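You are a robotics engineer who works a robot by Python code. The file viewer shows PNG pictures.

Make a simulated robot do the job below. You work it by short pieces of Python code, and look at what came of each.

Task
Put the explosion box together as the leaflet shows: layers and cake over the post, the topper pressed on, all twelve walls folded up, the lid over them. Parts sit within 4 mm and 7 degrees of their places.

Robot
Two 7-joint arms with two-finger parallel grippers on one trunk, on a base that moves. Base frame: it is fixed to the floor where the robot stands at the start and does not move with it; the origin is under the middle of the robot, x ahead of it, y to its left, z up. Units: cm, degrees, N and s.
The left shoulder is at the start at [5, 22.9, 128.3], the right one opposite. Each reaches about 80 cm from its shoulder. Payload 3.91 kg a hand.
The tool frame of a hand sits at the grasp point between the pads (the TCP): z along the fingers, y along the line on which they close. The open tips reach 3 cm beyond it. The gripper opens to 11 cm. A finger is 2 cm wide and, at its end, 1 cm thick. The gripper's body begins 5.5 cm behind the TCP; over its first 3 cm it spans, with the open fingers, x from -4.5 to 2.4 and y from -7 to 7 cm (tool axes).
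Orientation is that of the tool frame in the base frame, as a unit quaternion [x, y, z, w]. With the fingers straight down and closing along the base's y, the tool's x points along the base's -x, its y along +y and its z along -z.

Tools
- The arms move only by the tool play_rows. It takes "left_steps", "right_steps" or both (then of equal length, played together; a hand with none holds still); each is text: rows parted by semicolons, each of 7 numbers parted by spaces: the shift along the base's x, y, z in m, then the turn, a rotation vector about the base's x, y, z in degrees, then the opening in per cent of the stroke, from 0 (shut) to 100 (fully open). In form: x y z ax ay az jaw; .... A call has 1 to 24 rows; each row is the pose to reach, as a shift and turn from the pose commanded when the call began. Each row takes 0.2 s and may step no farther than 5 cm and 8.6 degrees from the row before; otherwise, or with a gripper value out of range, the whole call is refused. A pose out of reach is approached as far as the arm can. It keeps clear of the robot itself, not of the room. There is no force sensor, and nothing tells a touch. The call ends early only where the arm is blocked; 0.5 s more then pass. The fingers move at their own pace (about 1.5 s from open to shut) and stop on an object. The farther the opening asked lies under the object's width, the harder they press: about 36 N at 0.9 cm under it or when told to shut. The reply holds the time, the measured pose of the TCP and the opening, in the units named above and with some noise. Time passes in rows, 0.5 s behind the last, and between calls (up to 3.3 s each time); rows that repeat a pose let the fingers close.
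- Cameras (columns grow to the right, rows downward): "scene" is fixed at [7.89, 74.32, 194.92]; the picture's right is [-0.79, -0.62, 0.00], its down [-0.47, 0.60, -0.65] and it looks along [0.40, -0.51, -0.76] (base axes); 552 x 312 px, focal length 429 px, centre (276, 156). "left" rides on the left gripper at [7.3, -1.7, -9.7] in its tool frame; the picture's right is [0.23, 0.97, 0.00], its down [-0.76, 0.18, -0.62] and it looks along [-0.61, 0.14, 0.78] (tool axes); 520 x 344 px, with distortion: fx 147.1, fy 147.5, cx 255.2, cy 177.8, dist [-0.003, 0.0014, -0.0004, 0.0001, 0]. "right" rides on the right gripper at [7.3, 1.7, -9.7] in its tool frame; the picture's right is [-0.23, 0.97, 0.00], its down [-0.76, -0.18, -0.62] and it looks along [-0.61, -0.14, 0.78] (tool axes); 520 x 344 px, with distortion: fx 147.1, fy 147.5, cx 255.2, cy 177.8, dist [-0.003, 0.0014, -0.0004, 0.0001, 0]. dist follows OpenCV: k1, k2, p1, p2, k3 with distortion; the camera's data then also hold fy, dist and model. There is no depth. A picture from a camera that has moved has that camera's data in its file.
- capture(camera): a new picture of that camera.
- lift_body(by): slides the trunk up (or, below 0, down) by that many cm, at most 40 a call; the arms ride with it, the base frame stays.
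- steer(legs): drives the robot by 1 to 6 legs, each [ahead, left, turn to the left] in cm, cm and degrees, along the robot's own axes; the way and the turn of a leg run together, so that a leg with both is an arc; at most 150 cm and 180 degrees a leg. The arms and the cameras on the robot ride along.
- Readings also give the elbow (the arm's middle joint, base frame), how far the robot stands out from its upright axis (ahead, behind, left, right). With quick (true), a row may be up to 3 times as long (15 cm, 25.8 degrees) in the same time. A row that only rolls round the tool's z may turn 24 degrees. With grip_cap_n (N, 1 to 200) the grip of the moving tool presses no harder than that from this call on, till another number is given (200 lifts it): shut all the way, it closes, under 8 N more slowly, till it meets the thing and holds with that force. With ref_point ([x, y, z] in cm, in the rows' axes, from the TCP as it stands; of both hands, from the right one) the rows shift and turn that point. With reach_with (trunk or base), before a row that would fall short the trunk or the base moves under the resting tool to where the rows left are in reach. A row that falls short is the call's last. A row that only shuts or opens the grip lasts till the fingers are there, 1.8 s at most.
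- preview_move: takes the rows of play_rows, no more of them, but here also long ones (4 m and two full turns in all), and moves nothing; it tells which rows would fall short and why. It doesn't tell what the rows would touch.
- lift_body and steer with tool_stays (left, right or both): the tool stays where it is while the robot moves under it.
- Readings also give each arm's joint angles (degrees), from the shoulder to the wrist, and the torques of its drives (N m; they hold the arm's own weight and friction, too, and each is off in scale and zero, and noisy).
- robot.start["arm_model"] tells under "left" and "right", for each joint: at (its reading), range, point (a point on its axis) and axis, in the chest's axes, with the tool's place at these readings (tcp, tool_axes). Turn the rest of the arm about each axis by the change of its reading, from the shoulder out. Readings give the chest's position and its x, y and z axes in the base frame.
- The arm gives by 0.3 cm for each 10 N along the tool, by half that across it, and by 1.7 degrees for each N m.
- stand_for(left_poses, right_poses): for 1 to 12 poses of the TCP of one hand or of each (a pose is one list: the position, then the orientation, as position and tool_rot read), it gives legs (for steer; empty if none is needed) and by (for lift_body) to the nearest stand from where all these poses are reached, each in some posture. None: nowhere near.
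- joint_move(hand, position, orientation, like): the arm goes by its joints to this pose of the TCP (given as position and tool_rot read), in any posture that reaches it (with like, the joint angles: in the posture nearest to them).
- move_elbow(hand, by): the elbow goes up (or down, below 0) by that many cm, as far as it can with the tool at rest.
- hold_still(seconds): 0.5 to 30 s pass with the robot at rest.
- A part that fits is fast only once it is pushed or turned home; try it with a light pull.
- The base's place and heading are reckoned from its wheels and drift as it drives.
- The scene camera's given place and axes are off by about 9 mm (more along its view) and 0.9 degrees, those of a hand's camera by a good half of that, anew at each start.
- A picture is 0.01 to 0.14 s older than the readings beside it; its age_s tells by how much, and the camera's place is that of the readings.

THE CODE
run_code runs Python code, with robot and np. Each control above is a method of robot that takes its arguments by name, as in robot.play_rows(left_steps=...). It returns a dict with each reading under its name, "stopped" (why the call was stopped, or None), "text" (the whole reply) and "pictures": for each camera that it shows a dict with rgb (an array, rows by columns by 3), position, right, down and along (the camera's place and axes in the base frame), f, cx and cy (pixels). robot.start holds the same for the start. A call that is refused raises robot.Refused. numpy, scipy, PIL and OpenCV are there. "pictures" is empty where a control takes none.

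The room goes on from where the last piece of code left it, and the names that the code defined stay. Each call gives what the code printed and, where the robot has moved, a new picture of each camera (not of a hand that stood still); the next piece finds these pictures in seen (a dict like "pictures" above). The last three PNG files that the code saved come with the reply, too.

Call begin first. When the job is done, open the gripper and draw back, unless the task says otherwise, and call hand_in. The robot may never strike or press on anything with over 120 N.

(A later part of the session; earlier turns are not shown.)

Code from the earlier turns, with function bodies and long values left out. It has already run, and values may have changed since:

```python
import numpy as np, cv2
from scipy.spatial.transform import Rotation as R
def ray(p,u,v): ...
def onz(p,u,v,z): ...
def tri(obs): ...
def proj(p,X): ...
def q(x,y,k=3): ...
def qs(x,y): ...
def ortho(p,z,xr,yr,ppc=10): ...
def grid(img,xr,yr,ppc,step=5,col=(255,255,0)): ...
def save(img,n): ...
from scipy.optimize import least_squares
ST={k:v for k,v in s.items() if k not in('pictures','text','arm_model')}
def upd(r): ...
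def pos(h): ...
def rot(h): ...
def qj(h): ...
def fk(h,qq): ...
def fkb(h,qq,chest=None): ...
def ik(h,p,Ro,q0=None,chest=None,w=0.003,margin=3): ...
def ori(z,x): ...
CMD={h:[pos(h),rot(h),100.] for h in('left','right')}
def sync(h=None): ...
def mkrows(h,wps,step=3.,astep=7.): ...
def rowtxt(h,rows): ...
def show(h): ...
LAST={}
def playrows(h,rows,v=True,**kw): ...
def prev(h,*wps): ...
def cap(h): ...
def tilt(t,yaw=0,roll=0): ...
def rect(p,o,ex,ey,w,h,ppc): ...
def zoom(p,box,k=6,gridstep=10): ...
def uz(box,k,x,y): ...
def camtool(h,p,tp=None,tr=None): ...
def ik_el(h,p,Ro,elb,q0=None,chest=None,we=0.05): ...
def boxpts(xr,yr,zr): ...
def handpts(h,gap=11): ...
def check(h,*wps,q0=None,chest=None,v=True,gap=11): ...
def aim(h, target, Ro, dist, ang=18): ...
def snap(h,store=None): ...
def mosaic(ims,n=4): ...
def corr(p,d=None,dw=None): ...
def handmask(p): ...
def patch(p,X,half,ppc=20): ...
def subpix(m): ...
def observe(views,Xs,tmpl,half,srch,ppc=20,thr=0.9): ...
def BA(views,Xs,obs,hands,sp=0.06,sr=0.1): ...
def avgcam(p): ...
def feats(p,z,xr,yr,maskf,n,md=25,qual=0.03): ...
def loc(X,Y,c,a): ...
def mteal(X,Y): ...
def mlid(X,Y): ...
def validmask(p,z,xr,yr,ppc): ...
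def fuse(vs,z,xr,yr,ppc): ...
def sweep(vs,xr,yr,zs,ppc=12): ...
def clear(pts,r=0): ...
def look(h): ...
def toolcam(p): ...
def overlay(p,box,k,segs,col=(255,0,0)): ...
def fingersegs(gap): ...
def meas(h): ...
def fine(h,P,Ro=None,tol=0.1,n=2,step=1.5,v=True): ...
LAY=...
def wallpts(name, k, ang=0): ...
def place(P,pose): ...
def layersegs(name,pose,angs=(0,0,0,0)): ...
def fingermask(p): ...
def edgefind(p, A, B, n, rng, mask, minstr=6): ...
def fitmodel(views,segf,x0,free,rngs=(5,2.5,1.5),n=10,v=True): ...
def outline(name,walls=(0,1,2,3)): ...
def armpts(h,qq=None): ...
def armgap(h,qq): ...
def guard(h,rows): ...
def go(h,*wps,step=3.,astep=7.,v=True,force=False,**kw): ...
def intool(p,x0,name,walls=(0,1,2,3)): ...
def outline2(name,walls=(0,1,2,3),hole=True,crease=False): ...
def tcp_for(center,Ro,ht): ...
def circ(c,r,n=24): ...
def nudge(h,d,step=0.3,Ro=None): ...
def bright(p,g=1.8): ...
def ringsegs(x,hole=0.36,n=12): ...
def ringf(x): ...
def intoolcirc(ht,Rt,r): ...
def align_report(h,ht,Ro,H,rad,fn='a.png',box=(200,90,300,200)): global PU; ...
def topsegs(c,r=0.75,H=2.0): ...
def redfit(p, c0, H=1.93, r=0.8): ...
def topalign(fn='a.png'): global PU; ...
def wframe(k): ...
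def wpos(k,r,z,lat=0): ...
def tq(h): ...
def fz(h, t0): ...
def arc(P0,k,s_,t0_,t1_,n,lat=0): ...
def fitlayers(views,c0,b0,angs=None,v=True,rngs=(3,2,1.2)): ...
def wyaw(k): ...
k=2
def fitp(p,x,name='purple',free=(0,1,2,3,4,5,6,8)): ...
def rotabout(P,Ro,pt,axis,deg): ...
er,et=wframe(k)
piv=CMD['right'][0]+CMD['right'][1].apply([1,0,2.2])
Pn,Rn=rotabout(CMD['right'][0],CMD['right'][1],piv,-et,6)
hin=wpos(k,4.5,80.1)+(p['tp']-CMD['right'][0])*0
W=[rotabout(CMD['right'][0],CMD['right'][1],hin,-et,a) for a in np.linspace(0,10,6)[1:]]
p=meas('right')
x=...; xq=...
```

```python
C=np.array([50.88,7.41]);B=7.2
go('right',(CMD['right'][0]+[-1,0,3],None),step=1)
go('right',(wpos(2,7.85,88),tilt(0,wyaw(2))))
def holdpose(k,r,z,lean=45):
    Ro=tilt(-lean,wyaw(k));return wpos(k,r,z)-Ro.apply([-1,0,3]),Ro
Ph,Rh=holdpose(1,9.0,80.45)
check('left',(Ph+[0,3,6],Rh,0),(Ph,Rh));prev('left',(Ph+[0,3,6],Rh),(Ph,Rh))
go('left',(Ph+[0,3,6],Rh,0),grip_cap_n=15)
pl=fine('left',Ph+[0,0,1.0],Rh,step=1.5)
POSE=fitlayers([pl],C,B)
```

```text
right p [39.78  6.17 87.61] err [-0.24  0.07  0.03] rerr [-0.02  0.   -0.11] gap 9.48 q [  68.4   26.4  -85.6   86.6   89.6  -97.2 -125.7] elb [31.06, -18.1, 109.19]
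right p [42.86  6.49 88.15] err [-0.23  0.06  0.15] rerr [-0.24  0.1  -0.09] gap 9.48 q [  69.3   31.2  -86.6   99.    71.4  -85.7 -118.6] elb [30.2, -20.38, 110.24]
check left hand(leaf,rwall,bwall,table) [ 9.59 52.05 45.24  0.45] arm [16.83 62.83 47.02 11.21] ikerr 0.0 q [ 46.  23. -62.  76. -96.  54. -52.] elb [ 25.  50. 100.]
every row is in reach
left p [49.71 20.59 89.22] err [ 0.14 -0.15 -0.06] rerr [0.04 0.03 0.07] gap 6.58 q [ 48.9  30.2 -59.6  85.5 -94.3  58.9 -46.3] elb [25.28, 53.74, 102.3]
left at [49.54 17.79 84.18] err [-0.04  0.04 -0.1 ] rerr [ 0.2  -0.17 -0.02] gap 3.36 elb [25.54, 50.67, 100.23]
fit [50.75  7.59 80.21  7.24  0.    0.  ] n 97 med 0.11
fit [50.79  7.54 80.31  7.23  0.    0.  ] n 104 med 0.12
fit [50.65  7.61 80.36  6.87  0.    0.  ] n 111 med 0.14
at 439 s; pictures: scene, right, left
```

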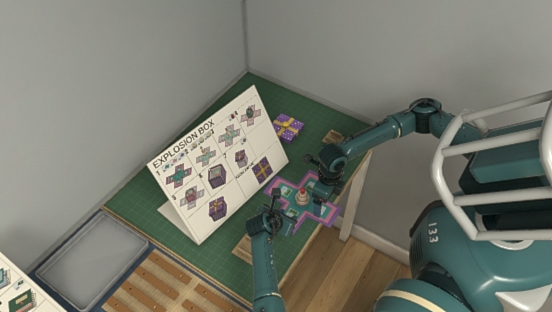

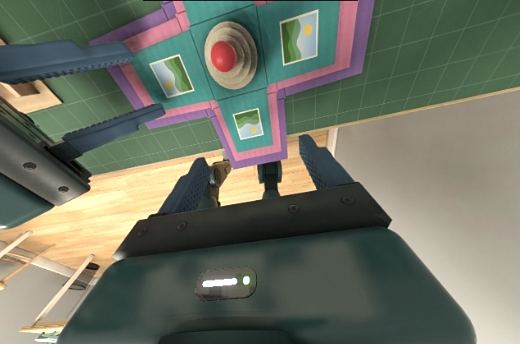

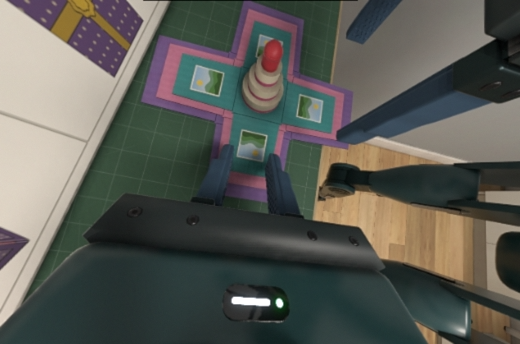

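```python
def press(h,zc,depth,v=True):
    # go down until the TCP stands at height zc (known contact) and 'depth' further in the command
    p=meas(h);t0=tq(h)
    nudge(h,[0,0,zc+0.25-p['tp'][2]],step=0.25)
    p=meas(h);e=p['tp'][2]-CMD[h][0][2]
    nudge(h,[0,0,zc-depth-p['tp'][2]],step=0.1)
    p=meas(h)
    if v: print(h,'pressed at',p['tp'],'cmd',CMD[h][0],'F',fz(h,t0))
    return p
go('left',(None,None,22))
pl=press('left',Ph[2],0.22)
k=2
TEc=np.array([50.77,7.47]);C=TEc.copy();B=6.85
Rw=tilt(-1,wyaw(k))
go('right',(None,None,53))
p=fine('right',wpos(k,2.95+4.7,84.0),Rw,step=1.0,tol=0.1)
x=fitmodel([p],outline('teal'),[C[0],C[1],80.45,B,0,0],[0,1,3],rngs=(3,2,1.2))
er,et=wframe(k)
print('lateral error',(p['tp'][:2]-x[:2])@np.array([-np.sin(np.radians(x[3]+180)),np.cos(np.radians(x[3]+180))]))
save(zoom(p,(190,110,320,200),7),'a.png')
```

```text
left p [49.55 17.73 84.3 ] err [-0.02 -0.01  0.02] rerr [ 0.09 -0.07  0.03] gap 2.45 q [ 46.4  24.2 -62.2  78.1 -96.9  54.2 -49.8] elb [25.54, 50.67, 100.23]
left pressed at [49.63 17.81 83.33] cmd [49.57 17.74 83.07] F [0.43 0.28 1.71]
right p [42.89  6.56 87.95] err [-0.2   0.13 -0.05] rerr [ 0.14 -0.34  0.02] gap 5.81 q [  69.1   31.6  -86.5   99.5   71.   -85.4 -118.5] elb [30.16, -20.76, 110.06]
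right at [43.2   6.47 83.94] err [ 0.02 -0.09 -0.06] rerr [-0.18  0.07 -0.2 ] gap 5.81 elb [29.61, -20.04, 108.61]
fit [50.75  7.46 80.45  6.58  0.    0.  ] n 63 med 0.1
lateral error 0.12368366280672627
at 448 s; pictures: scene, right, left, a.png
```

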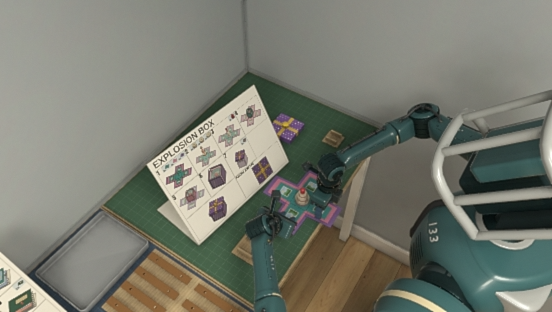

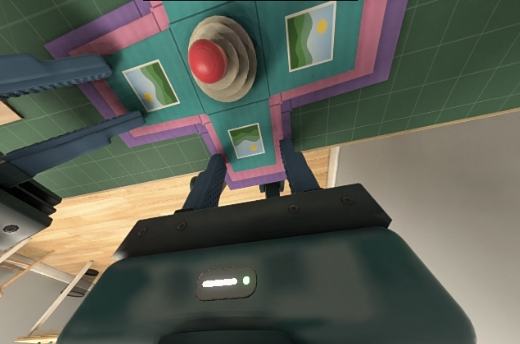

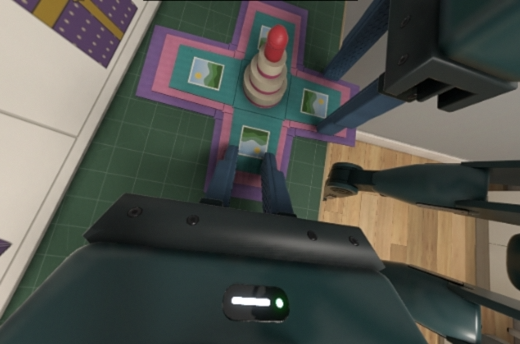

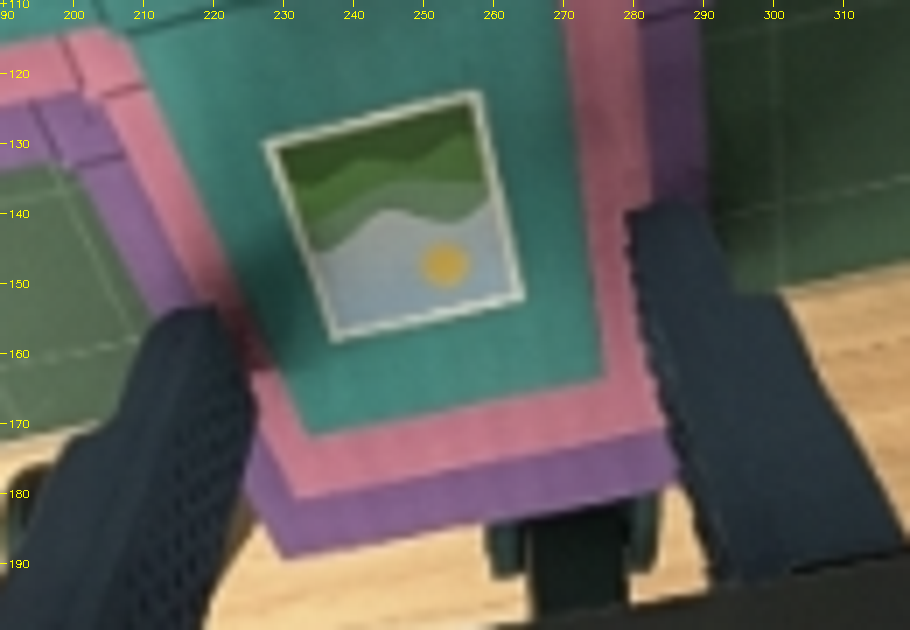

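```python
nudge('right',-et*0.11)
p=press('right',83.3,0.12)
save(zoom(p,(190,110,320,200),5),'b.png')
go('right',(None,None,42),grip_cap_n=5)
p=meas('right');print(p['tp'],p['gap'])
e=p['tp']-CMD['right'][0]
hin=wpos(k,2.95,80.4)
Pst=CMD['right'][0]+[0,0,0.1];Rst=CMD['right'][1]
def foldwps(a0,a1,n): return [rotabout(Pst,Rst,hin,-et,a) for a in np.linspace(a0,a1,n+1)[1:]]
go('right',*foldwps(0,10,5))
p=meas('right');pl=meas('left')
x=fitmodel([p,pl],outline2('teal',hole=False),[C[0],C[1],80.45,B,0,0,0,0,10,0],[0,1,3,8],rngs=(4,2,1.2))
save(np.vstack([zoom(p,(190,100,320,190),6),zoom(pl,(250,55,380,145),6)]),'a.png')
```

```text
right pressed at [43.08  6.59 83.38] cmd [43.16  6.67 83.24] F [0.27 0.51 0.65]
right p [42.98  6.58 83.31] err [-0.18 -0.09  0.07] rerr [-0.18  0.07 -0.2 ] gap 5.19 q [  65.6   29.9  -89.9   95.    66.8  -79.8 -119.1] elb [29.58, -19.87, 108.37]
[43.06  6.55 83.34] 5.19
right p [43.67  6.77 84.16] err [-0.07  0.03  0.05] rerr [0.2  0.09 0.15] gap 4.68 q [  66.8   26.1  -87.8   85.6   77.1  -85.7 -126.6] elb [30.87, -17.64, 108.48]
fit [50.74  7.58 80.45  7.1   0.    0.    0.    0.   11.41  0.  ] n 131 med 0.19
at 453 s; pictures: scene, right, b.png, a.png
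```

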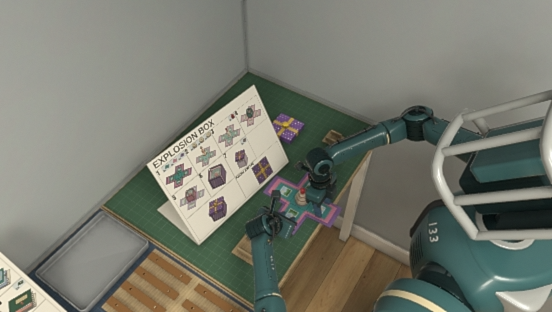

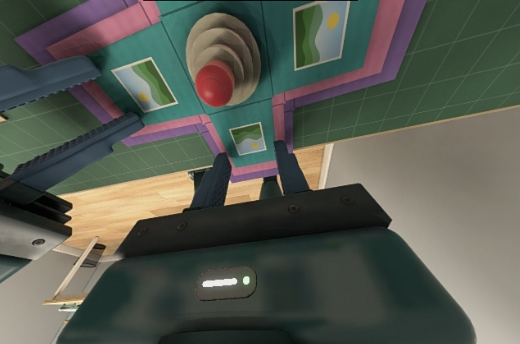

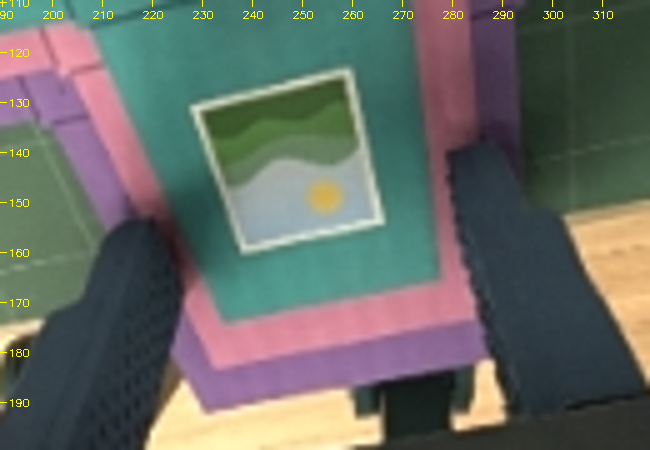

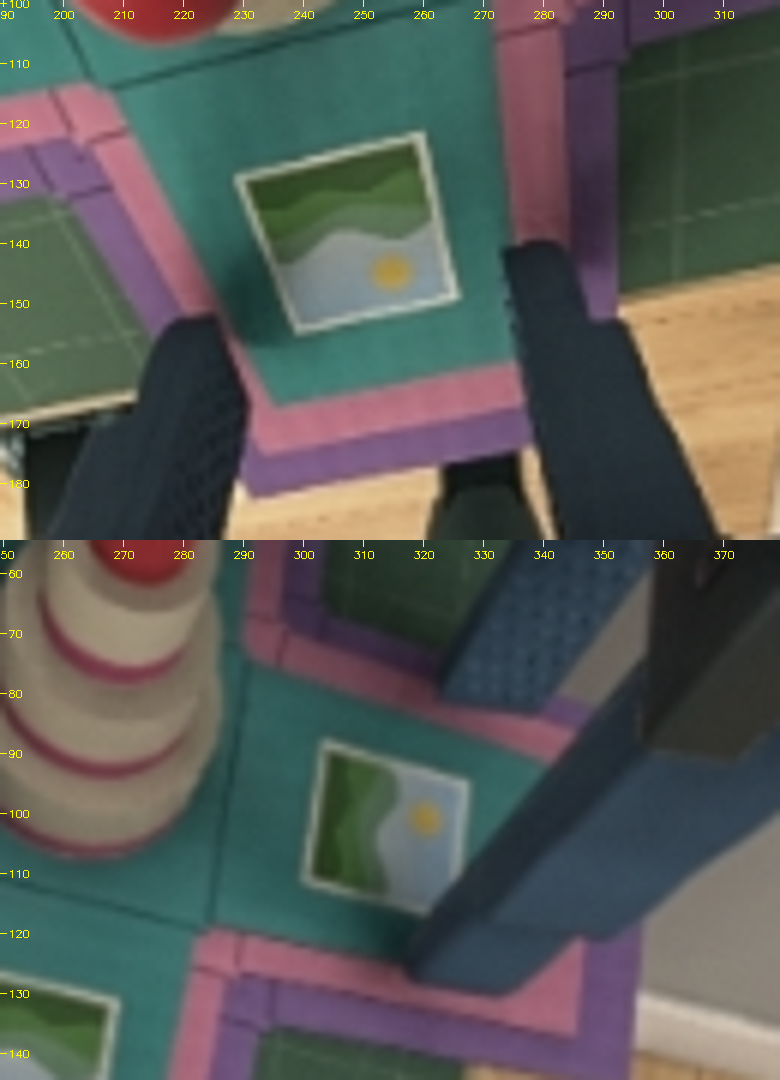

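```python
nudge('left',[0,0,1.0],step=0.3);nudge('left',[0,6,5],step=2)
go('right',(CMD['right'][0]+[0,0,6],tilt(0,wyaw(2))),step=1.5)
def movebox(newC,dB,yaw0,h='right',ztip=84.9,op=27):
    global C,B
    Ro=tilt(0,yaw0)
    go(h,([C[0],C[1],max(91.5,CMD[h][0][2])],Ro,op),astep=8,v=False)
    p=fine(h,[C[0],C[1],90.6],Ro,n=1,v=False)
    ct=redfit(p,[C[0],C[1],84.57])
    p=fine(h,[ct[0],ct[1],ztip+3],Ro,step=0.8,v=False)
    go(h,(None,None,0),grip_cap_n=12,v=False)
    P=CMD[h][0].copy();dz=np.array([0,0,0.35]);d=np.r_[np.array(newC)-ct[:2],0]
    go(h,(P+dz,None),step=0.12,v=False)
    go(h,(P+dz+d,tilt(0,yaw0+dB)),step=0.3,astep=3.5,v=False)
    go(h,(P+d,None),step=0.12,v=False)
    go(h,(None,None,op),v=False)
    nudge(h,[0,0,5],step=1.5)
    C=np.array(newC,float);B=(B+dB+45)%90-45
    return meas(h)
C=np.array([50.82,7.5]);B=7.2
p=movebox([48.1,7.3],-1.2,150)
POSE=fitlayers([p],C,B,rngs=(4,3,2,1.2))
xr,yr=(34,64),(-8,22)
save(grid(ortho(p,80.0,xr,yr,24),xr,yr,24),'a.png')
```

```text
right p [43.63  6.94 90.13] err [-0.11  0.2   0.02] rerr [-0.23 -0.01 -0.08] gap 4.68 q [  71.4   30.7  -85.5   98.8   73.3  -87.6 -118.6] elb [30.64, -20.23, 111.25]
topper [50.84  7.39 84.57] area 217 209
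fit [48.13  7.03 80.31  6.03  0.    0.  ] n 100 med 0.06
fit [48.16  7.03 80.4   5.96  0.    0.  ] n 98 med 0.08
fit [48.06  7.12 80.38  5.8   0.    0.  ] n 98 med 0.09
at 469 s; pictures: scene, right, left, a.png
```

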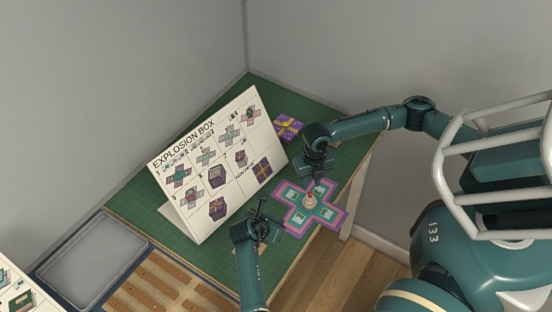

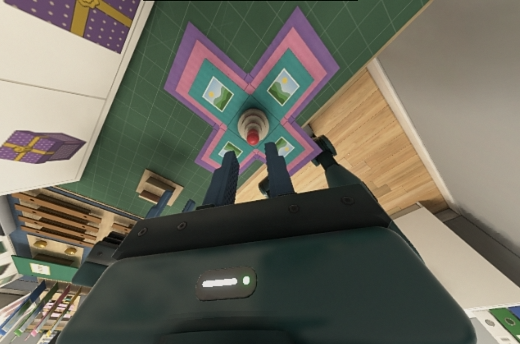

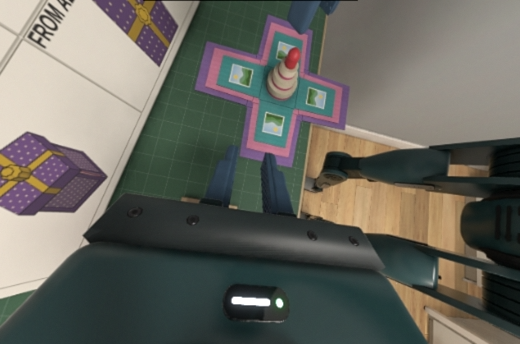

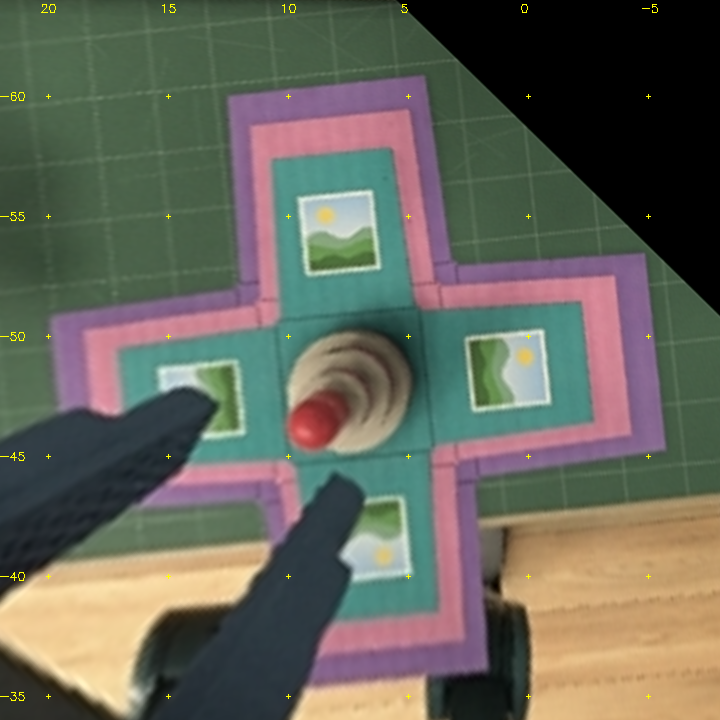

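```python
C=POSE['teal'][:2].copy();B=POSE['teal'][3];k=2;er,et=wframe(k);Rw=tilt(0,wyaw(k))
go('right',(wpos(k,9.3,90),Rw,52),astep=8)
def latfix(name,z,k=2,walls=(0,1,2,3)):
    p=meas('right')
    x=fitmodel([p],outline(name,walls),[C[0],C[1],z,B,0,0],[0,1,3],rngs=(3,2,1.2))
    a=np.radians(x[3]+90*k);d=p['tp'][:2]-x[:2]
    lat=d@np.array([-np.sin(a),np.cos(a)]);print('lateral',round(lat,2),'radial',round(d@np.array([np.cos(a),np.sin(a)]),2),'z',round(p['tp'][2],2));return lat,p
p=fine('right',wpos(k,9.3,83.9),Rw,step=1.0,tol=0.12,n=1)
lat,p=latfix('teal',80.42)
nudge('right',-et*lat*0.8+[0,0,82.9-p['tp'][2]],step=0.15)
p=meas('right');pl=meas('left');print(p['tp'])
save(np.vstack([zoom(p,(190,100,320,190),6),zoom(pl,(260,60,390,150),6)]),'a.png')
```

```text
right p [38.9   5.99 89.93] err [ 0.1  -0.19 -0.07] rerr [-0.1  -0.23 -0.3 ] gap 5.76 q [  69.6   35.1  -86.6  109.8   71.3  -87.9 -110.5] elb [29.05, -22.51, 110.78]
right at [38.82  6.12 83.91] err [ 0.02 -0.05  0.01] rerr [-0.1  -0.23 -0.3 ] gap 5.76 elb [28.72, -21.7, 108.09]
fit [48.16  7.13 80.42  5.75  0.    0.  ] n 65 med 0.16
lateral 0.07 radial 9.4 z 83.91
[38.8   6.26 83.08]
at 475 s; pictures: scene, right, a.png
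```

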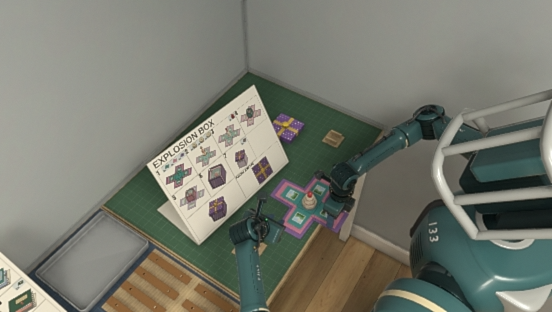

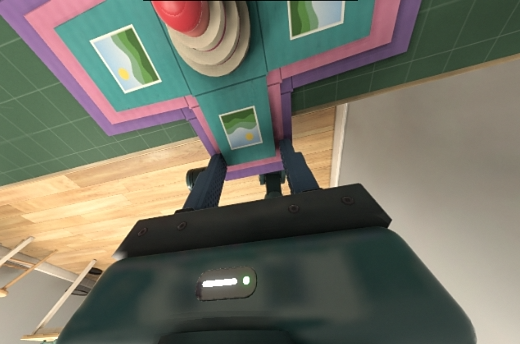

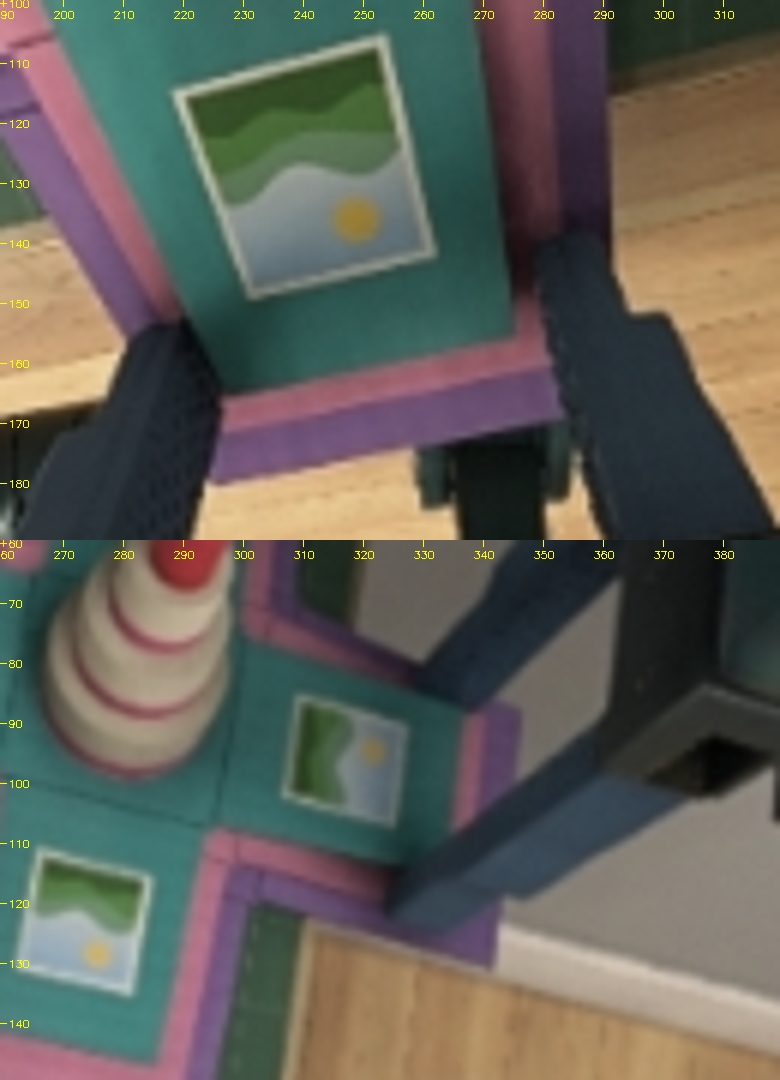

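```python
go('right',(None,None,38),grip_cap_n=6)
p=meas('right');print(p['gap'],p['tp'])
Ph,Rh=holdpose(1,10.2,80.3)
go('left',(Ph+[0,0,1.2],Rh),step=1.5,v=False)
def foldpath(h,k,a,zh,angs,leans,pt_tool,s_,lat0=0):
    # poses that carry the tool point pt_tool round the crease at radius s_
    out=[]
    for t,l in zip(np.radians(angs),leans):
        Ro=tilt(-l*-1,wyaw(k)) if False else R.from_rotvec(-wframe(k)[1]*np.radians(l))*tilt(0,wyaw(k))
        out.append((wpos(k,a+s_*np.cos(t),zh+s_*np.sin(t),lat0)-Ro.apply(pt_tool),Ro))
    return out
def startpinch(p,k,a,zwall):
    er,et=wframe(k);pt=np.array([1.0,0,p['tp'][2]-zwall]);X=p['tp']+p['rot'].apply(pt)
    d=X-np.array([C[0],C[1],0]);return pt,d@er-a,d@et,CMD['right'][0]-p['tp']
pt,s_,lat0,eoff=startpinch(p,k,2.95,80.5);eoff[2]=0;print(pt,s_,lat0,eoff)
def dofold(a,zh,angs,leans,**kw):
    go('right',*[(P+eoff,Ro) for P,Ro in foldpath('right',k,a,zh,angs,leans,pt,s_,lat0)],v=False,**kw)
dofold(2.95,80.38,[3,5,7],[1,3,5])
pl=press('left',Ph[2],0.3)
dofold(2.95,80.38,[10,13,16,20],[7,9,11,13])
p=meas('right');pl=meas('left');print(p['gap'])
x=fitmodel([p,pl],outline2('teal',hole=False),[C[0],C[1],80.45,B,0,0,0,0,20,0],[0,1,3,8],rngs=(4,2,1.2))
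save(np.vstack([zoom(p,(190,100,320,190),6),zoom(pl,(250,45,380,135),6)]),'a.png')
```

```text
right p [38.73  6.28 83.01] err [-0.07  0.05  0.12] rerr [-0.11 -0.12  0.16] gap 5.02 q [  63.2   33.4  -90.6  103.9   64.3  -80.9 -112.8] elb [28.48, -21.43, 107.6]
5.02 [38.76  6.21 83.1 ]
[1.  0.  2.6] 5.3799863856090395 -0.029665700963111358 [0.03 0.02 0.  ]
left pressed at [46.96 18.63 82.99] cmd [46.88 18.67 82.82] F [ 3.08 -2.78  2.32]
5.01
fit [47.83  7.09 80.45  6.37  0.    0.    0.    0.   23.1   0.  ] n 109 med 0.3
at 483 s; pictures: scene, right, left, a.png
```

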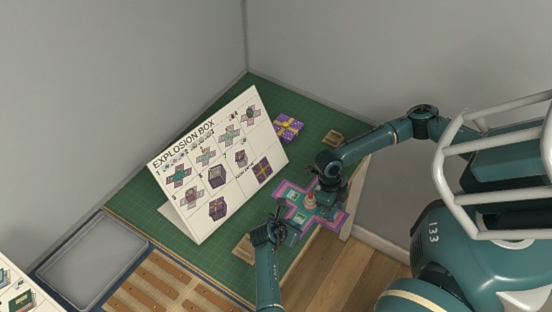

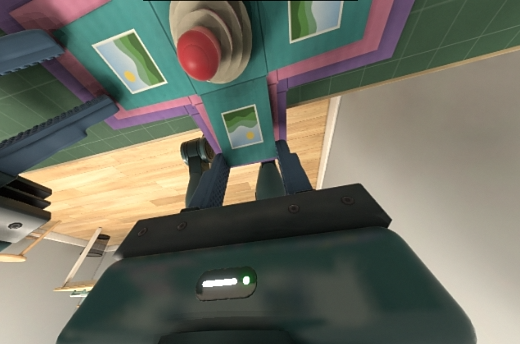

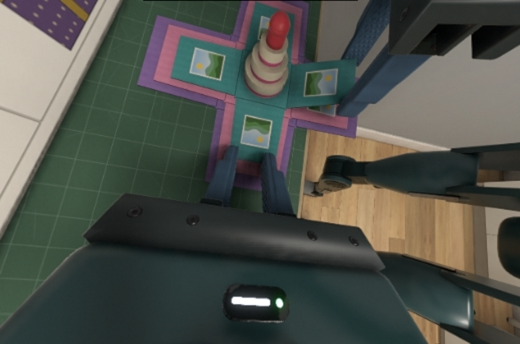

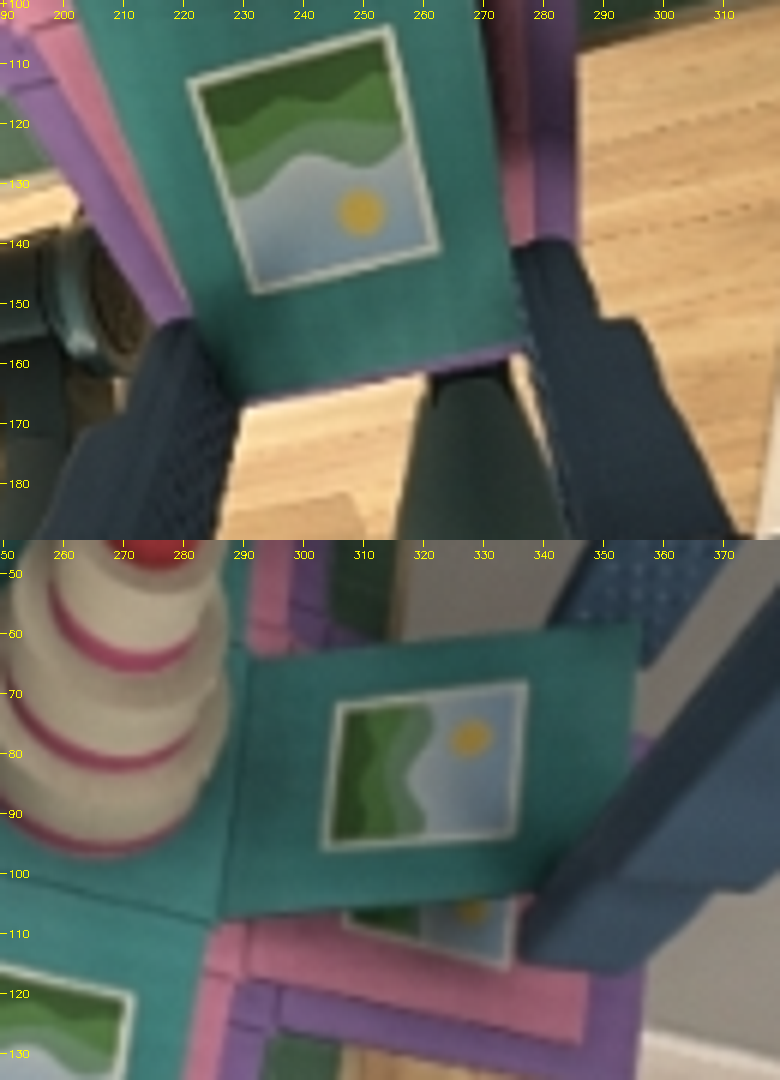

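```python
dofold(2.95,80.38,np.linspace(20,50,9)[1:],np.linspace(13,22,9)[1:])
def wallangle(views,name,k,a0,z=None,free=(0,1,3),rngs=(6,4,2,1.2),walls=(0,1,2,3),others=(0,0,0,0),v=True):
    z=dict(purple=80.15,pink=80.3,teal=80.45)[name] if z is None else z
    an=list(others);an[k]=a0
    return fitmodel(views,outline2(name,walls,hole=False),[C[0],C[1],z,B,0,0]+an,list(free)+[6+k],rngs=rngs,v=v)
p=meas('right');pl=meas('left');print(p['gap'])
x=wallangle([pl],'teal',k,50);imA=overlay(pl,(230,10,400,135),5,[layersegs('teal',x[:6],x[6:])[k]])
go('right',(None,None,55))
pl=meas('left');p=meas('right')
save(np.vstack([imA,zoom(pl,(230,10,400,135),5)]),'a.png')
```

```text
5.01
fit [47.74  7.23 80.45  6.18  0.    0.    0.    0.   56.69  0.  ] n 98 med 0.15
right p [41.7   6.57 87.38] err [-0.06  0.04  0.09] rerr [ 0.07 -0.19 -0.09] gap 6.0 q [  68.2   24.4  -84.8   81.9   88.2  -96.8 -127.6] elb [31.62, -17.14, 109.13]
at 486 s; pictures: scene, right, a.png
```

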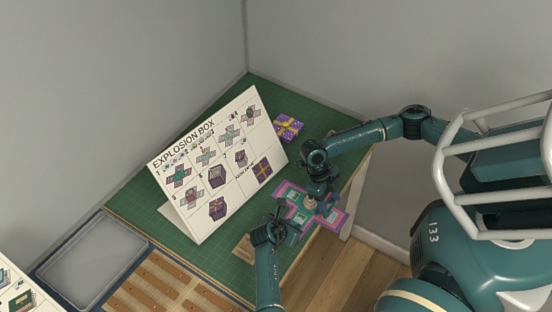

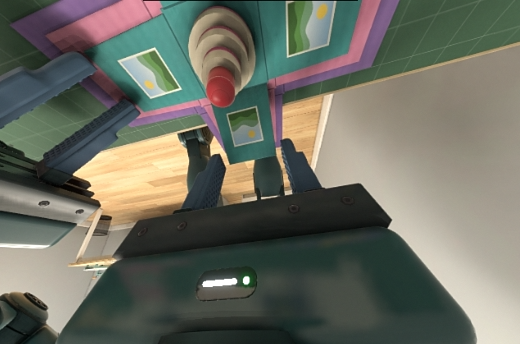

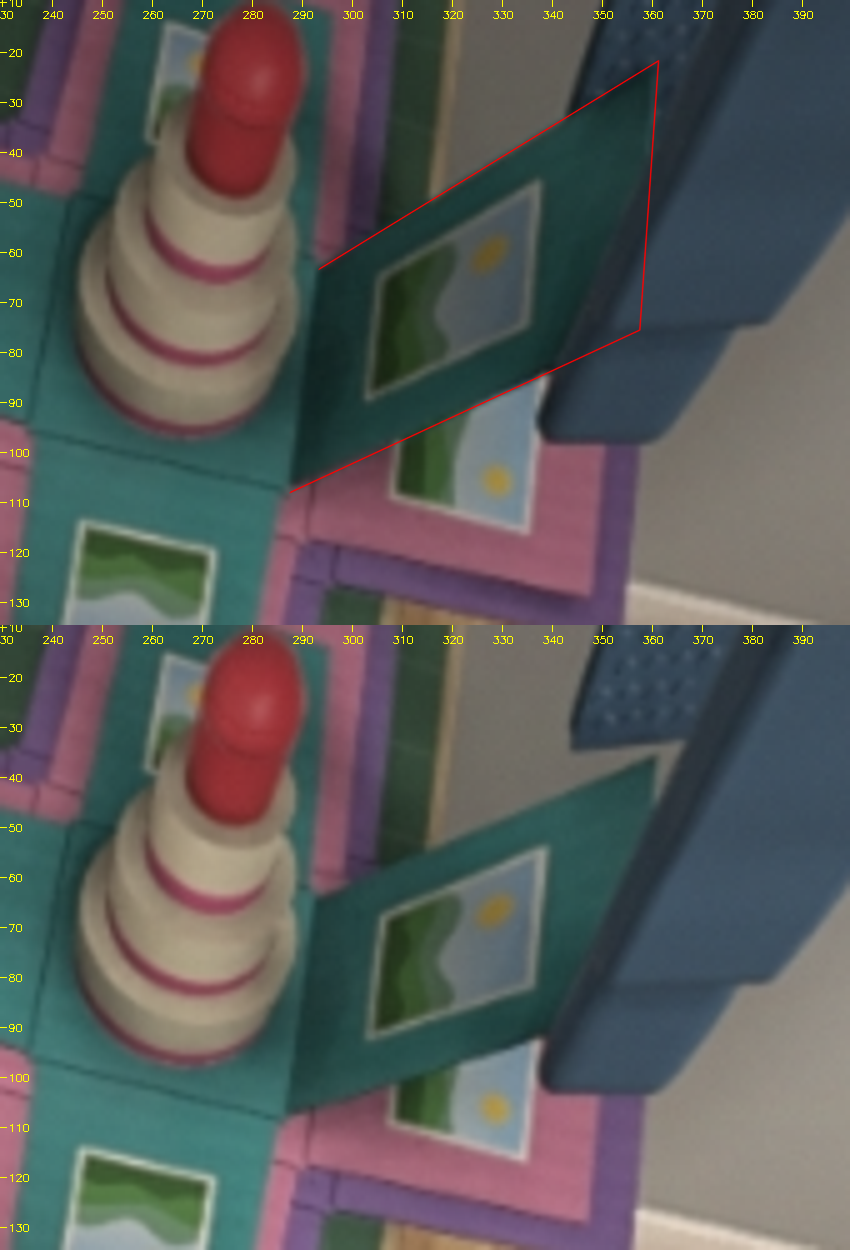

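```python
x=wallangle([pl],'teal',k,45);x=wallangle([p],'teal',k,45)
upd(robot.hold_still(seconds=10));pl=meas('left');x=wallangle([pl],'teal',k,45)
xp=fitmodel([pl],outline('purple'),[C[0],C[1],80.15,B,0,0],[0,1,2,3],rngs=(3,2,1.2))
xk=fitmodel([pl],outline('pink'),[C[0],C[1],80.3,B,0,0],[0,1,2,3],rngs=(3,2,1.2))
```

```text
fit [47.7   7.34 80.45  6.15  0.    0.    0.    0.   47.53  0.  ] n 96 med 0.21
fit [47.8   7.12 80.45  6.3   0.    0.    0.    0.   40.01  0.  ] n 68 med 0.22
fit [47.72  7.34 80.45  6.11  0.    0.    0.    0.   47.65  0.  ] n 97 med 0.2
fit [47.84  7.35 80.11  4.73  0.    0.  ] n 85 med 0.09
fit [47.89  7.24 80.2   4.89  0.    0.  ] n 90 med 0.15
at 496 s; pictures: scene
```

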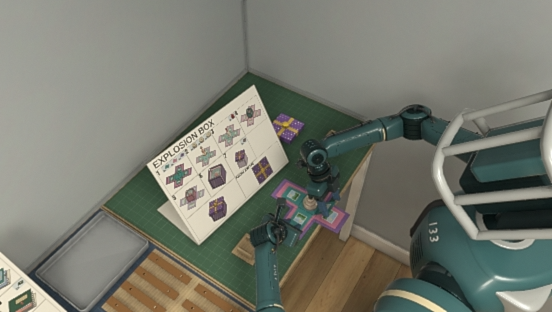

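```python
nudge('left',[0,0,1.0],step=0.3);nudge('left',[0,3,4],step=2)
NM=['purple','pink','teal'];Z0=dict(purple=80.15,pink=80.27,teal=80.36)
# state: per layer x,y,yaw,4 angles
BOX=np.array([[47.85,7.3,4.8,0,0,0,0],[47.88,7.25,4.9,0,0,0,0],[47.75,7.3,6.1,0,0,45,0]],float)
def quads(X):
    Q=np.zeros((3,4,4,3))
    for i,nm in enumerate(NM):
        L_=LAY[nm]
        for k_ in range(4):
            a=np.radians(X[i,2]+90*k_);t=np.radians(X[i,3+k_]);er=np.array([np.cos(a),np.sin(a),0]);et=np.array([-er[1],er[0],0])
            o=np.array([X[i,0],X[i,1],Z0[nm]])+er*L_['a'];tip=o+L_['h']*(er*np.cos(t)+np.array([0,0,np.sin(t)]))
            Q[i,k_]=[o-et*L_['w0'],tip-et*L_['w1'],tip+et*L_['w1'],o+et*L_['w0']]
    return Q
def visible(o,P,Q,skip,c):
    D=P-o;ok=np.ones(len(P),bool)
    for i in range(3):
        for k_ in range(4):
            if (i,k_)==skip: continue
            qd=Q[i,k_];n=np.cross(qd[1]-qd[0],qd[3]-qd[0]);n/=np.linalg.norm(n)
            t=((qd[0]-o)@n)/(D@n+1e-9);H=o+t[:,None]*D;ins=(t>0)&(t<0.998)
            for j in range(4):
                e=qd[(j+1)%4]-qd[j];e/=np.linalg.norm(e);ins&=(np.cross(e,H-qd[j])@n)>-0.25
            ok&=~ins
    for z,r_ in[(80.6,2.5),(81.2,2.5),(81.8,2.5),(82.5,1.95),(83.2,1.95),(83.9,1.4),(84.6,1.4),(85.2,1),(85.8,1),(86.4,.8)]:
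        t=(z-o[2])/D[:,2];H=o+t[:,None]*D;ok&=~((t>0)&(t<1)&(np.hypot(H[:,0]-c[0],H[:,1]-c[1])<r_))
    return ok
def track(views,rngs=(4,2.5,1.5),v=True,sa=8.,n=10):
    global BOX
    X0=BOX.copy();X=BOX.copy();masks=[fingermask(p) for p in views];nv=len(views);dv=np.zeros((nv,3))
    for rng in rngs:
        Q=quads(X);E=[[] for _ in views]
        for vi,p in enumerate(views):
            for i in range(3):
                for k_ in range(4):
                    for j in range(3):
                        A,B_=Q[i,k_,j]+dv[vi],Q[i,k_,j+1]+dv[vi]
                        if min((A-p['position'])@p['along'],(B_-p['position'])@p['along'])<1: continue
                        e=edgefind(p,A,B_,n,rng,masks[vi])
                        if len(e): e=e[visible(p['position']-dv[vi],Q[i,k_,j]+e[:,:1]*(B_-A),Q,(i,k_),X[0,:2])]
                        E[vi]+=[(i,k_,j,*r_) for r_ in e]
        E=[np.array(e).reshape(-1,8) for e in E]
        def f(y):
            Xx=y[:21].reshape(3,7);d=y[21:].reshape(nv,3);Q=quads(Xx);res=[]
            for vi,e in enumerate(E):
                if not len(e): continue
                i,k_,j=e[:,:3].astype(int).T;A=Q[i,k_,j];P=A+e[:,3:4]*(Q[i,k_,j+1]-A)+d[vi]
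                res.append(((proj(views[vi],P)-e[:,4:6])*e[:,6:8]).sum(1))
            w=0.6
            return np.r_[np.concatenate(res),w*(Xx[1:,:2]-Xx[0,:2]).ravel()/0.15,w*d.ravel()/0.08,w*(Xx[:,3:]-X0[:,3:]).ravel()/sa,w*(Xx[:,2]-X0[:,2])/4,w*(Xx[0,:2]-X0[0,:2])/1]
        r=least_squares(f,np.r_[X.ravel(),dv.ravel()],loss='cauchy',f_scale=max(0.4,rng/4));X=r.x[:21].reshape(3,7);dv=r.x[21:].reshape(nv,3)
    BOX=X;cnt=np.zeros((3,4),int)
    for e in E:
        for i,k_ in e[:,:2].astype(int): cnt[i,k_]+=1
    if v:
        for i in range(3): print(NM[i],X[i].round(1) if False else X[i],cnt[i])
    return X
def boxpic(p,box=None,k_=3):
    Q=quads(BOX)
    if box is None:
        uv=proj(p,Q.reshape(-1,3));lo=np.clip(uv.min(0)-6,0,[519,343]).astype(int);hi=np.clip(uv.max(0)+6,0,[520,230]).astype(int);box=(*lo,*hi)
    segs=[];o=p['position']
    for i in range(3):
        for kk in range(4):
            for j in range(3):
                P=np.linspace(Q[i,kk,j],Q[i,kk,j+1],13);ok=visible(o,P,Q,(i,kk),BOX[0,:2])&(((P-o)@p['along'])>1)
                segs+=[P[m:m+2] for m in range(0,12,2) if ok[m] and ok[m+1]]
    return overlay(p,tuple(int(b) for b in box),k_,segs,(255,255,0))
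def side(ims):
    H=max(i.shape[0] for i in ims);return np.hstack([np.pad(i,((0,H-i.shape[0]),(0,4),(0,0))) for i in ims])
C=BOX[0,:2].copy();B=BOX[0,2]
go('right',(CMD['right'][0]+[-1,0,3],None),step=1,v=False)
go('right',(wpos(2,7,92),tilt(0,wyaw(2))),v=False)
p=meas('right');pl=meas('left');track([p,pl])
save(side([boxpic(p),boxpic(pl)]),'a.png')
```

```text
purple [47.78  7.28  4.85  0.53  0.9   0.55  0.66] [32 49 47 49]
pink [47.83  7.25  4.87  0.25  0.83  1.08  0.43] [33 51 42 56]
teal [47.72  7.16  6.07 -0.4  -0.04 46.8   0.29] [37 56 60 60]
at 501 s; pictures: scene, right, left, a.png
```

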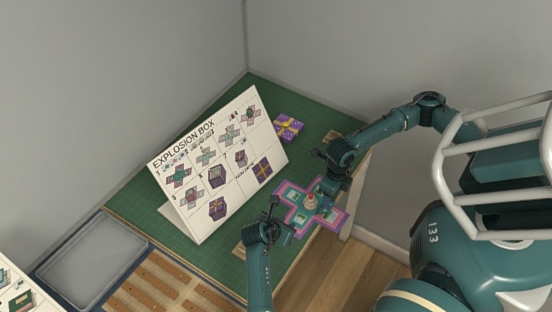

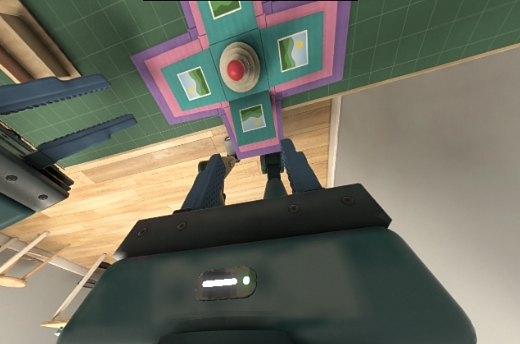

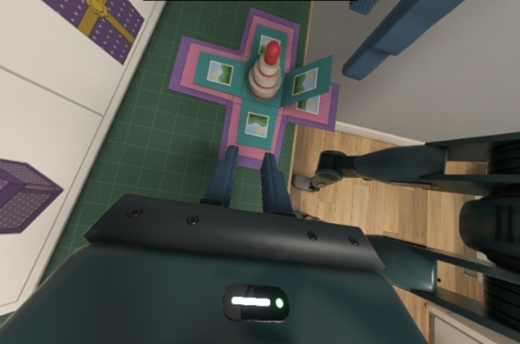

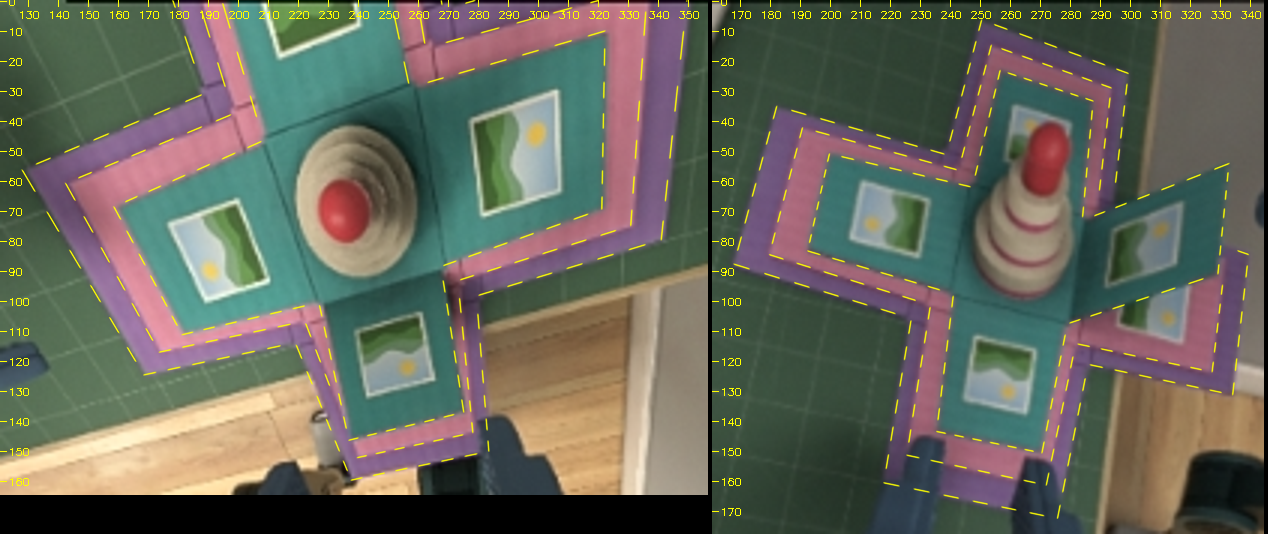

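```python
def setlayer(name):
    global C,B
    i=NM.index(name);C=BOX[i,:2].copy();B=BOX[i,2];return i
def pushpose(name,k,th,depth,extra=0):
    L_=LAY[name];t=np.radians(th);zt=Z0[name]+L_['h']*np.sin(t);zf=zt-depth
    r_=L_['a']+0.075+(L_['h']*np.cos(t) if th<=90 else (zf-Z0[name])/np.tan(t))
    return wpos(k,r_+1.0+extra,zf+3)
def push(name,k,th1,d0=1.3,d1=0.8,jaw=14,h='right',yaw=None,snapit=False):
    i=setlayer(name);th0=BOX[i,3+k];Ro=tilt(0,wyaw(k) if yaw is None else yaw)
    Ps=pushpose(name,k,th0,d0,0.45);top=np.r_[Ps[:2],92.0]
    if CMD[h][0][2]<91.9: go(h,(np.r_[CMD[h][0][:2],92.0],None),step=2,v=False)
    go(h,(top,Ro,jaw),astep=8,v=False,grip_cap_n=20)
    if abs(ST[h+'_finger_gap']-jaw*0.11)>0.4: go(h,(None,None,jaw),v=False)
    p=fine(h,Ps+[0,0,d0+0.4],Ro,tol=0.15,n=1,v=False)
    n=max(3,int((th1-th0)/5))
    W=[(Ps,None)]+[(pushpose(name,k,t,d),None) for t,d in zip(np.linspace(th0,th1,n+1),np.linspace(d0,d1,n+1))]
    go(h,*W,step=0.6,v=False)
    pe=meas(h);er,_=wframe(k);print('end radial err',round((pe['tp']-CMD[h][0])@er,2))
    if snapit: LAST['mid']=(pe,meas('left' if h=='right' else 'right'))
    Pb=pushpose(name,k,th1-12,d1,0.1);Pb[2]=CMD[h][0][2]+0.1
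    go(h,(Pb,None),step=0.4,v=False)
    go(h,(np.r_[Pb[:2],92.0],None),step=1.5,v=False)
    BOX[i,3+k]=th1-9
push('teal',2,71)
p=meas('right');pl=meas('left');track([p,pl])
save(side([boxpic(p),boxpic(pl)]),'a.png')
```

```text
end radial err 0.09
purple [47.83  7.26  4.82  0.33  0.78  0.66  0.58] [31 48 42 48]
pink [47.87  7.24  4.8   0.11  0.65  1.04  0.4 ] [32 51 39 50]
teal [47.83  7.16  6.05 -0.57 -0.06 63.18  0.3 ] [34 56 60 60]
at 509 s; pictures: scene, right, a.png
```

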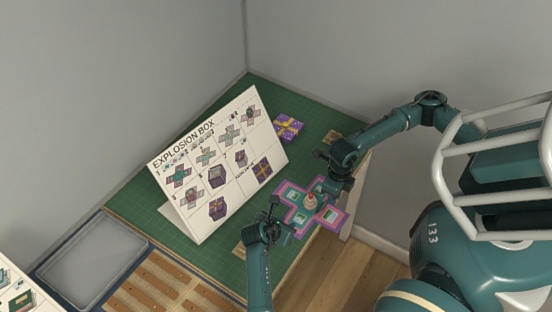

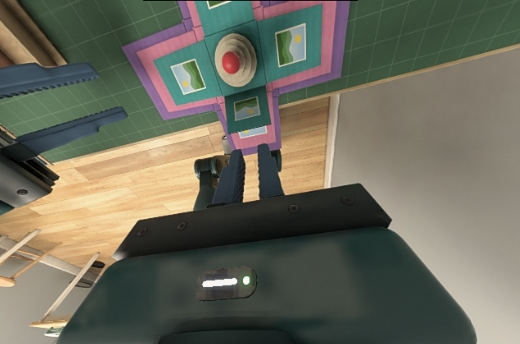

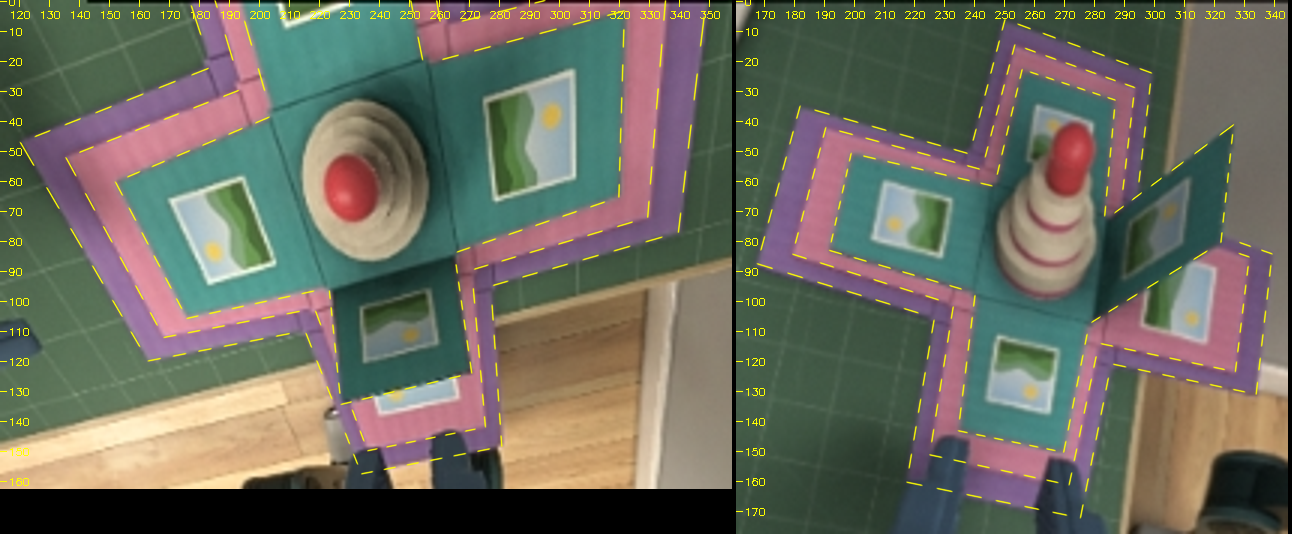

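```python
def pinchlift(name,th1,k=2,lean=18):
    global pt,s_,lat0,eoff
    i=setlayer(name);L_=LAY[name];er,et=wframe(k);Rw=tilt(0,wyaw(k))
    rc=L_['a']+L_['h']-(0.25 if name!='purple' else 0.7)
    wid=2*(L_['w0']+(L_['w1']-L_['w0'])*(rc-1-L_['a'])/L_['h']);op=(wid+(0.55 if name!='purple' else 0.9))/0.11
    ztip=dict(teal=79.9,pink=79.75,purple=79.3)[name]
    if CMD['right'][0][2]<90: go('right',(np.r_[CMD['right'][0][:2],91.5],None),step=2,v=False)
    go('right',(wpos(k,rc,91.5),Rw,op),astep=8,v=False,grip_cap_n=20)
    if abs(ST['right_finger_gap']-op*0.11)>0.15: go('right',(None,None,op),v=False)
    p=fine('right',wpos(k,rc,83.9),Rw,step=1.2,tol=0.12,n=1,v=False)
    Q=quads(BOX)[i,k]
    def sf(x): q_=Q+et*x[0]+er*x[1];return [(q_[0],q_[1]),(q_[1],q_[2]),(q_[2],q_[3])]
    x=fitmodel([p],sf,[0,0],[0,1],rngs=(3,2,1.2),v=False)
    lat=(p['tp']-wpos(k,0,0))@et-x[0];print('wall offset',x,'hand lateral',round(lat,2),'gap',p['gap'])
    if abs(x).max()>0.35: raise RuntimeError('wall not where expected')
    nudge('right',-et*lat*0.8+[0,0,ztip+3-p['tp'][2]],step=0.17)
    go('right',(None,None,(wid-0.9)/0.11),grip_cap_n=6,v=False)
    p=meas('right');print('pinch gap',p['gap'],'expected',round(wid-0.08,2),'z',round(p['tp'][2],2));LAST['pinch']=p
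    if abs(p['gap']-wid+0.08)>0.25: raise RuntimeError('bad pinch')
    pt,s_,lat0,eoff=startpinch(p,k,L_['a'],Z0[name]+(0.12 if name!='purple' else 0));eoff[2]=0
    n=int(th1/4);angs=np.linspace(0,th1,n+1)[1:];leans=lean*(1-np.exp(-angs/lean/1.1))
    go('right',*[(P+eoff,Ro) for P,Ro in foldpath('right',k,L_['a'],Z0[name],angs,leans,pt,s_,lat0)],v=False)
    p=meas('right');print('end gap',p['gap']);LAST['top']=(p,meas('left'))
    go('right',(None,None,op+2),v=False)
    go('right',(CMD['right'][0]+er*0.8+[0,0,2.5],None),step=1,v=False)
    go('right',(wpos(k,rc-1.5,92),Rw),step=1.5,v=False)
    BOX[i,3+k]=th1-7 if abs(p['gap']-wid+0.08)<0.3 else 0
def report(rngs=(5,3,2,1.5),pic=True,fn='a.png',k_=3):
    p=meas('right');pl=meas('left');track([p,pl],rngs=rngs)
    if pic: save(side([boxpic(p,k_=k_),boxpic(pl,k_=k_)]),fn)
    return p,pl
pinchlift('pink',47)
report();
```

```text
wall offset [ 0.05 -0.  ] hand lateral 0.05 gap 7.21
pinch gap 6.61 expected 6.57 z 82.74
end gap 6.61
purple [48.04  7.33  5.33  0.55  0.58  0.34  0.58] [30 48 36 45]
pink [48.13  7.3   4.25  0.27  0.37 34.88  0.49] [30 52 49 46]
teal [48.1   7.23  5.57 -0.28 -0.35 62.11  0.44] [30 56 58 46]
at 520 s; pictures: scene, right, a.png
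```

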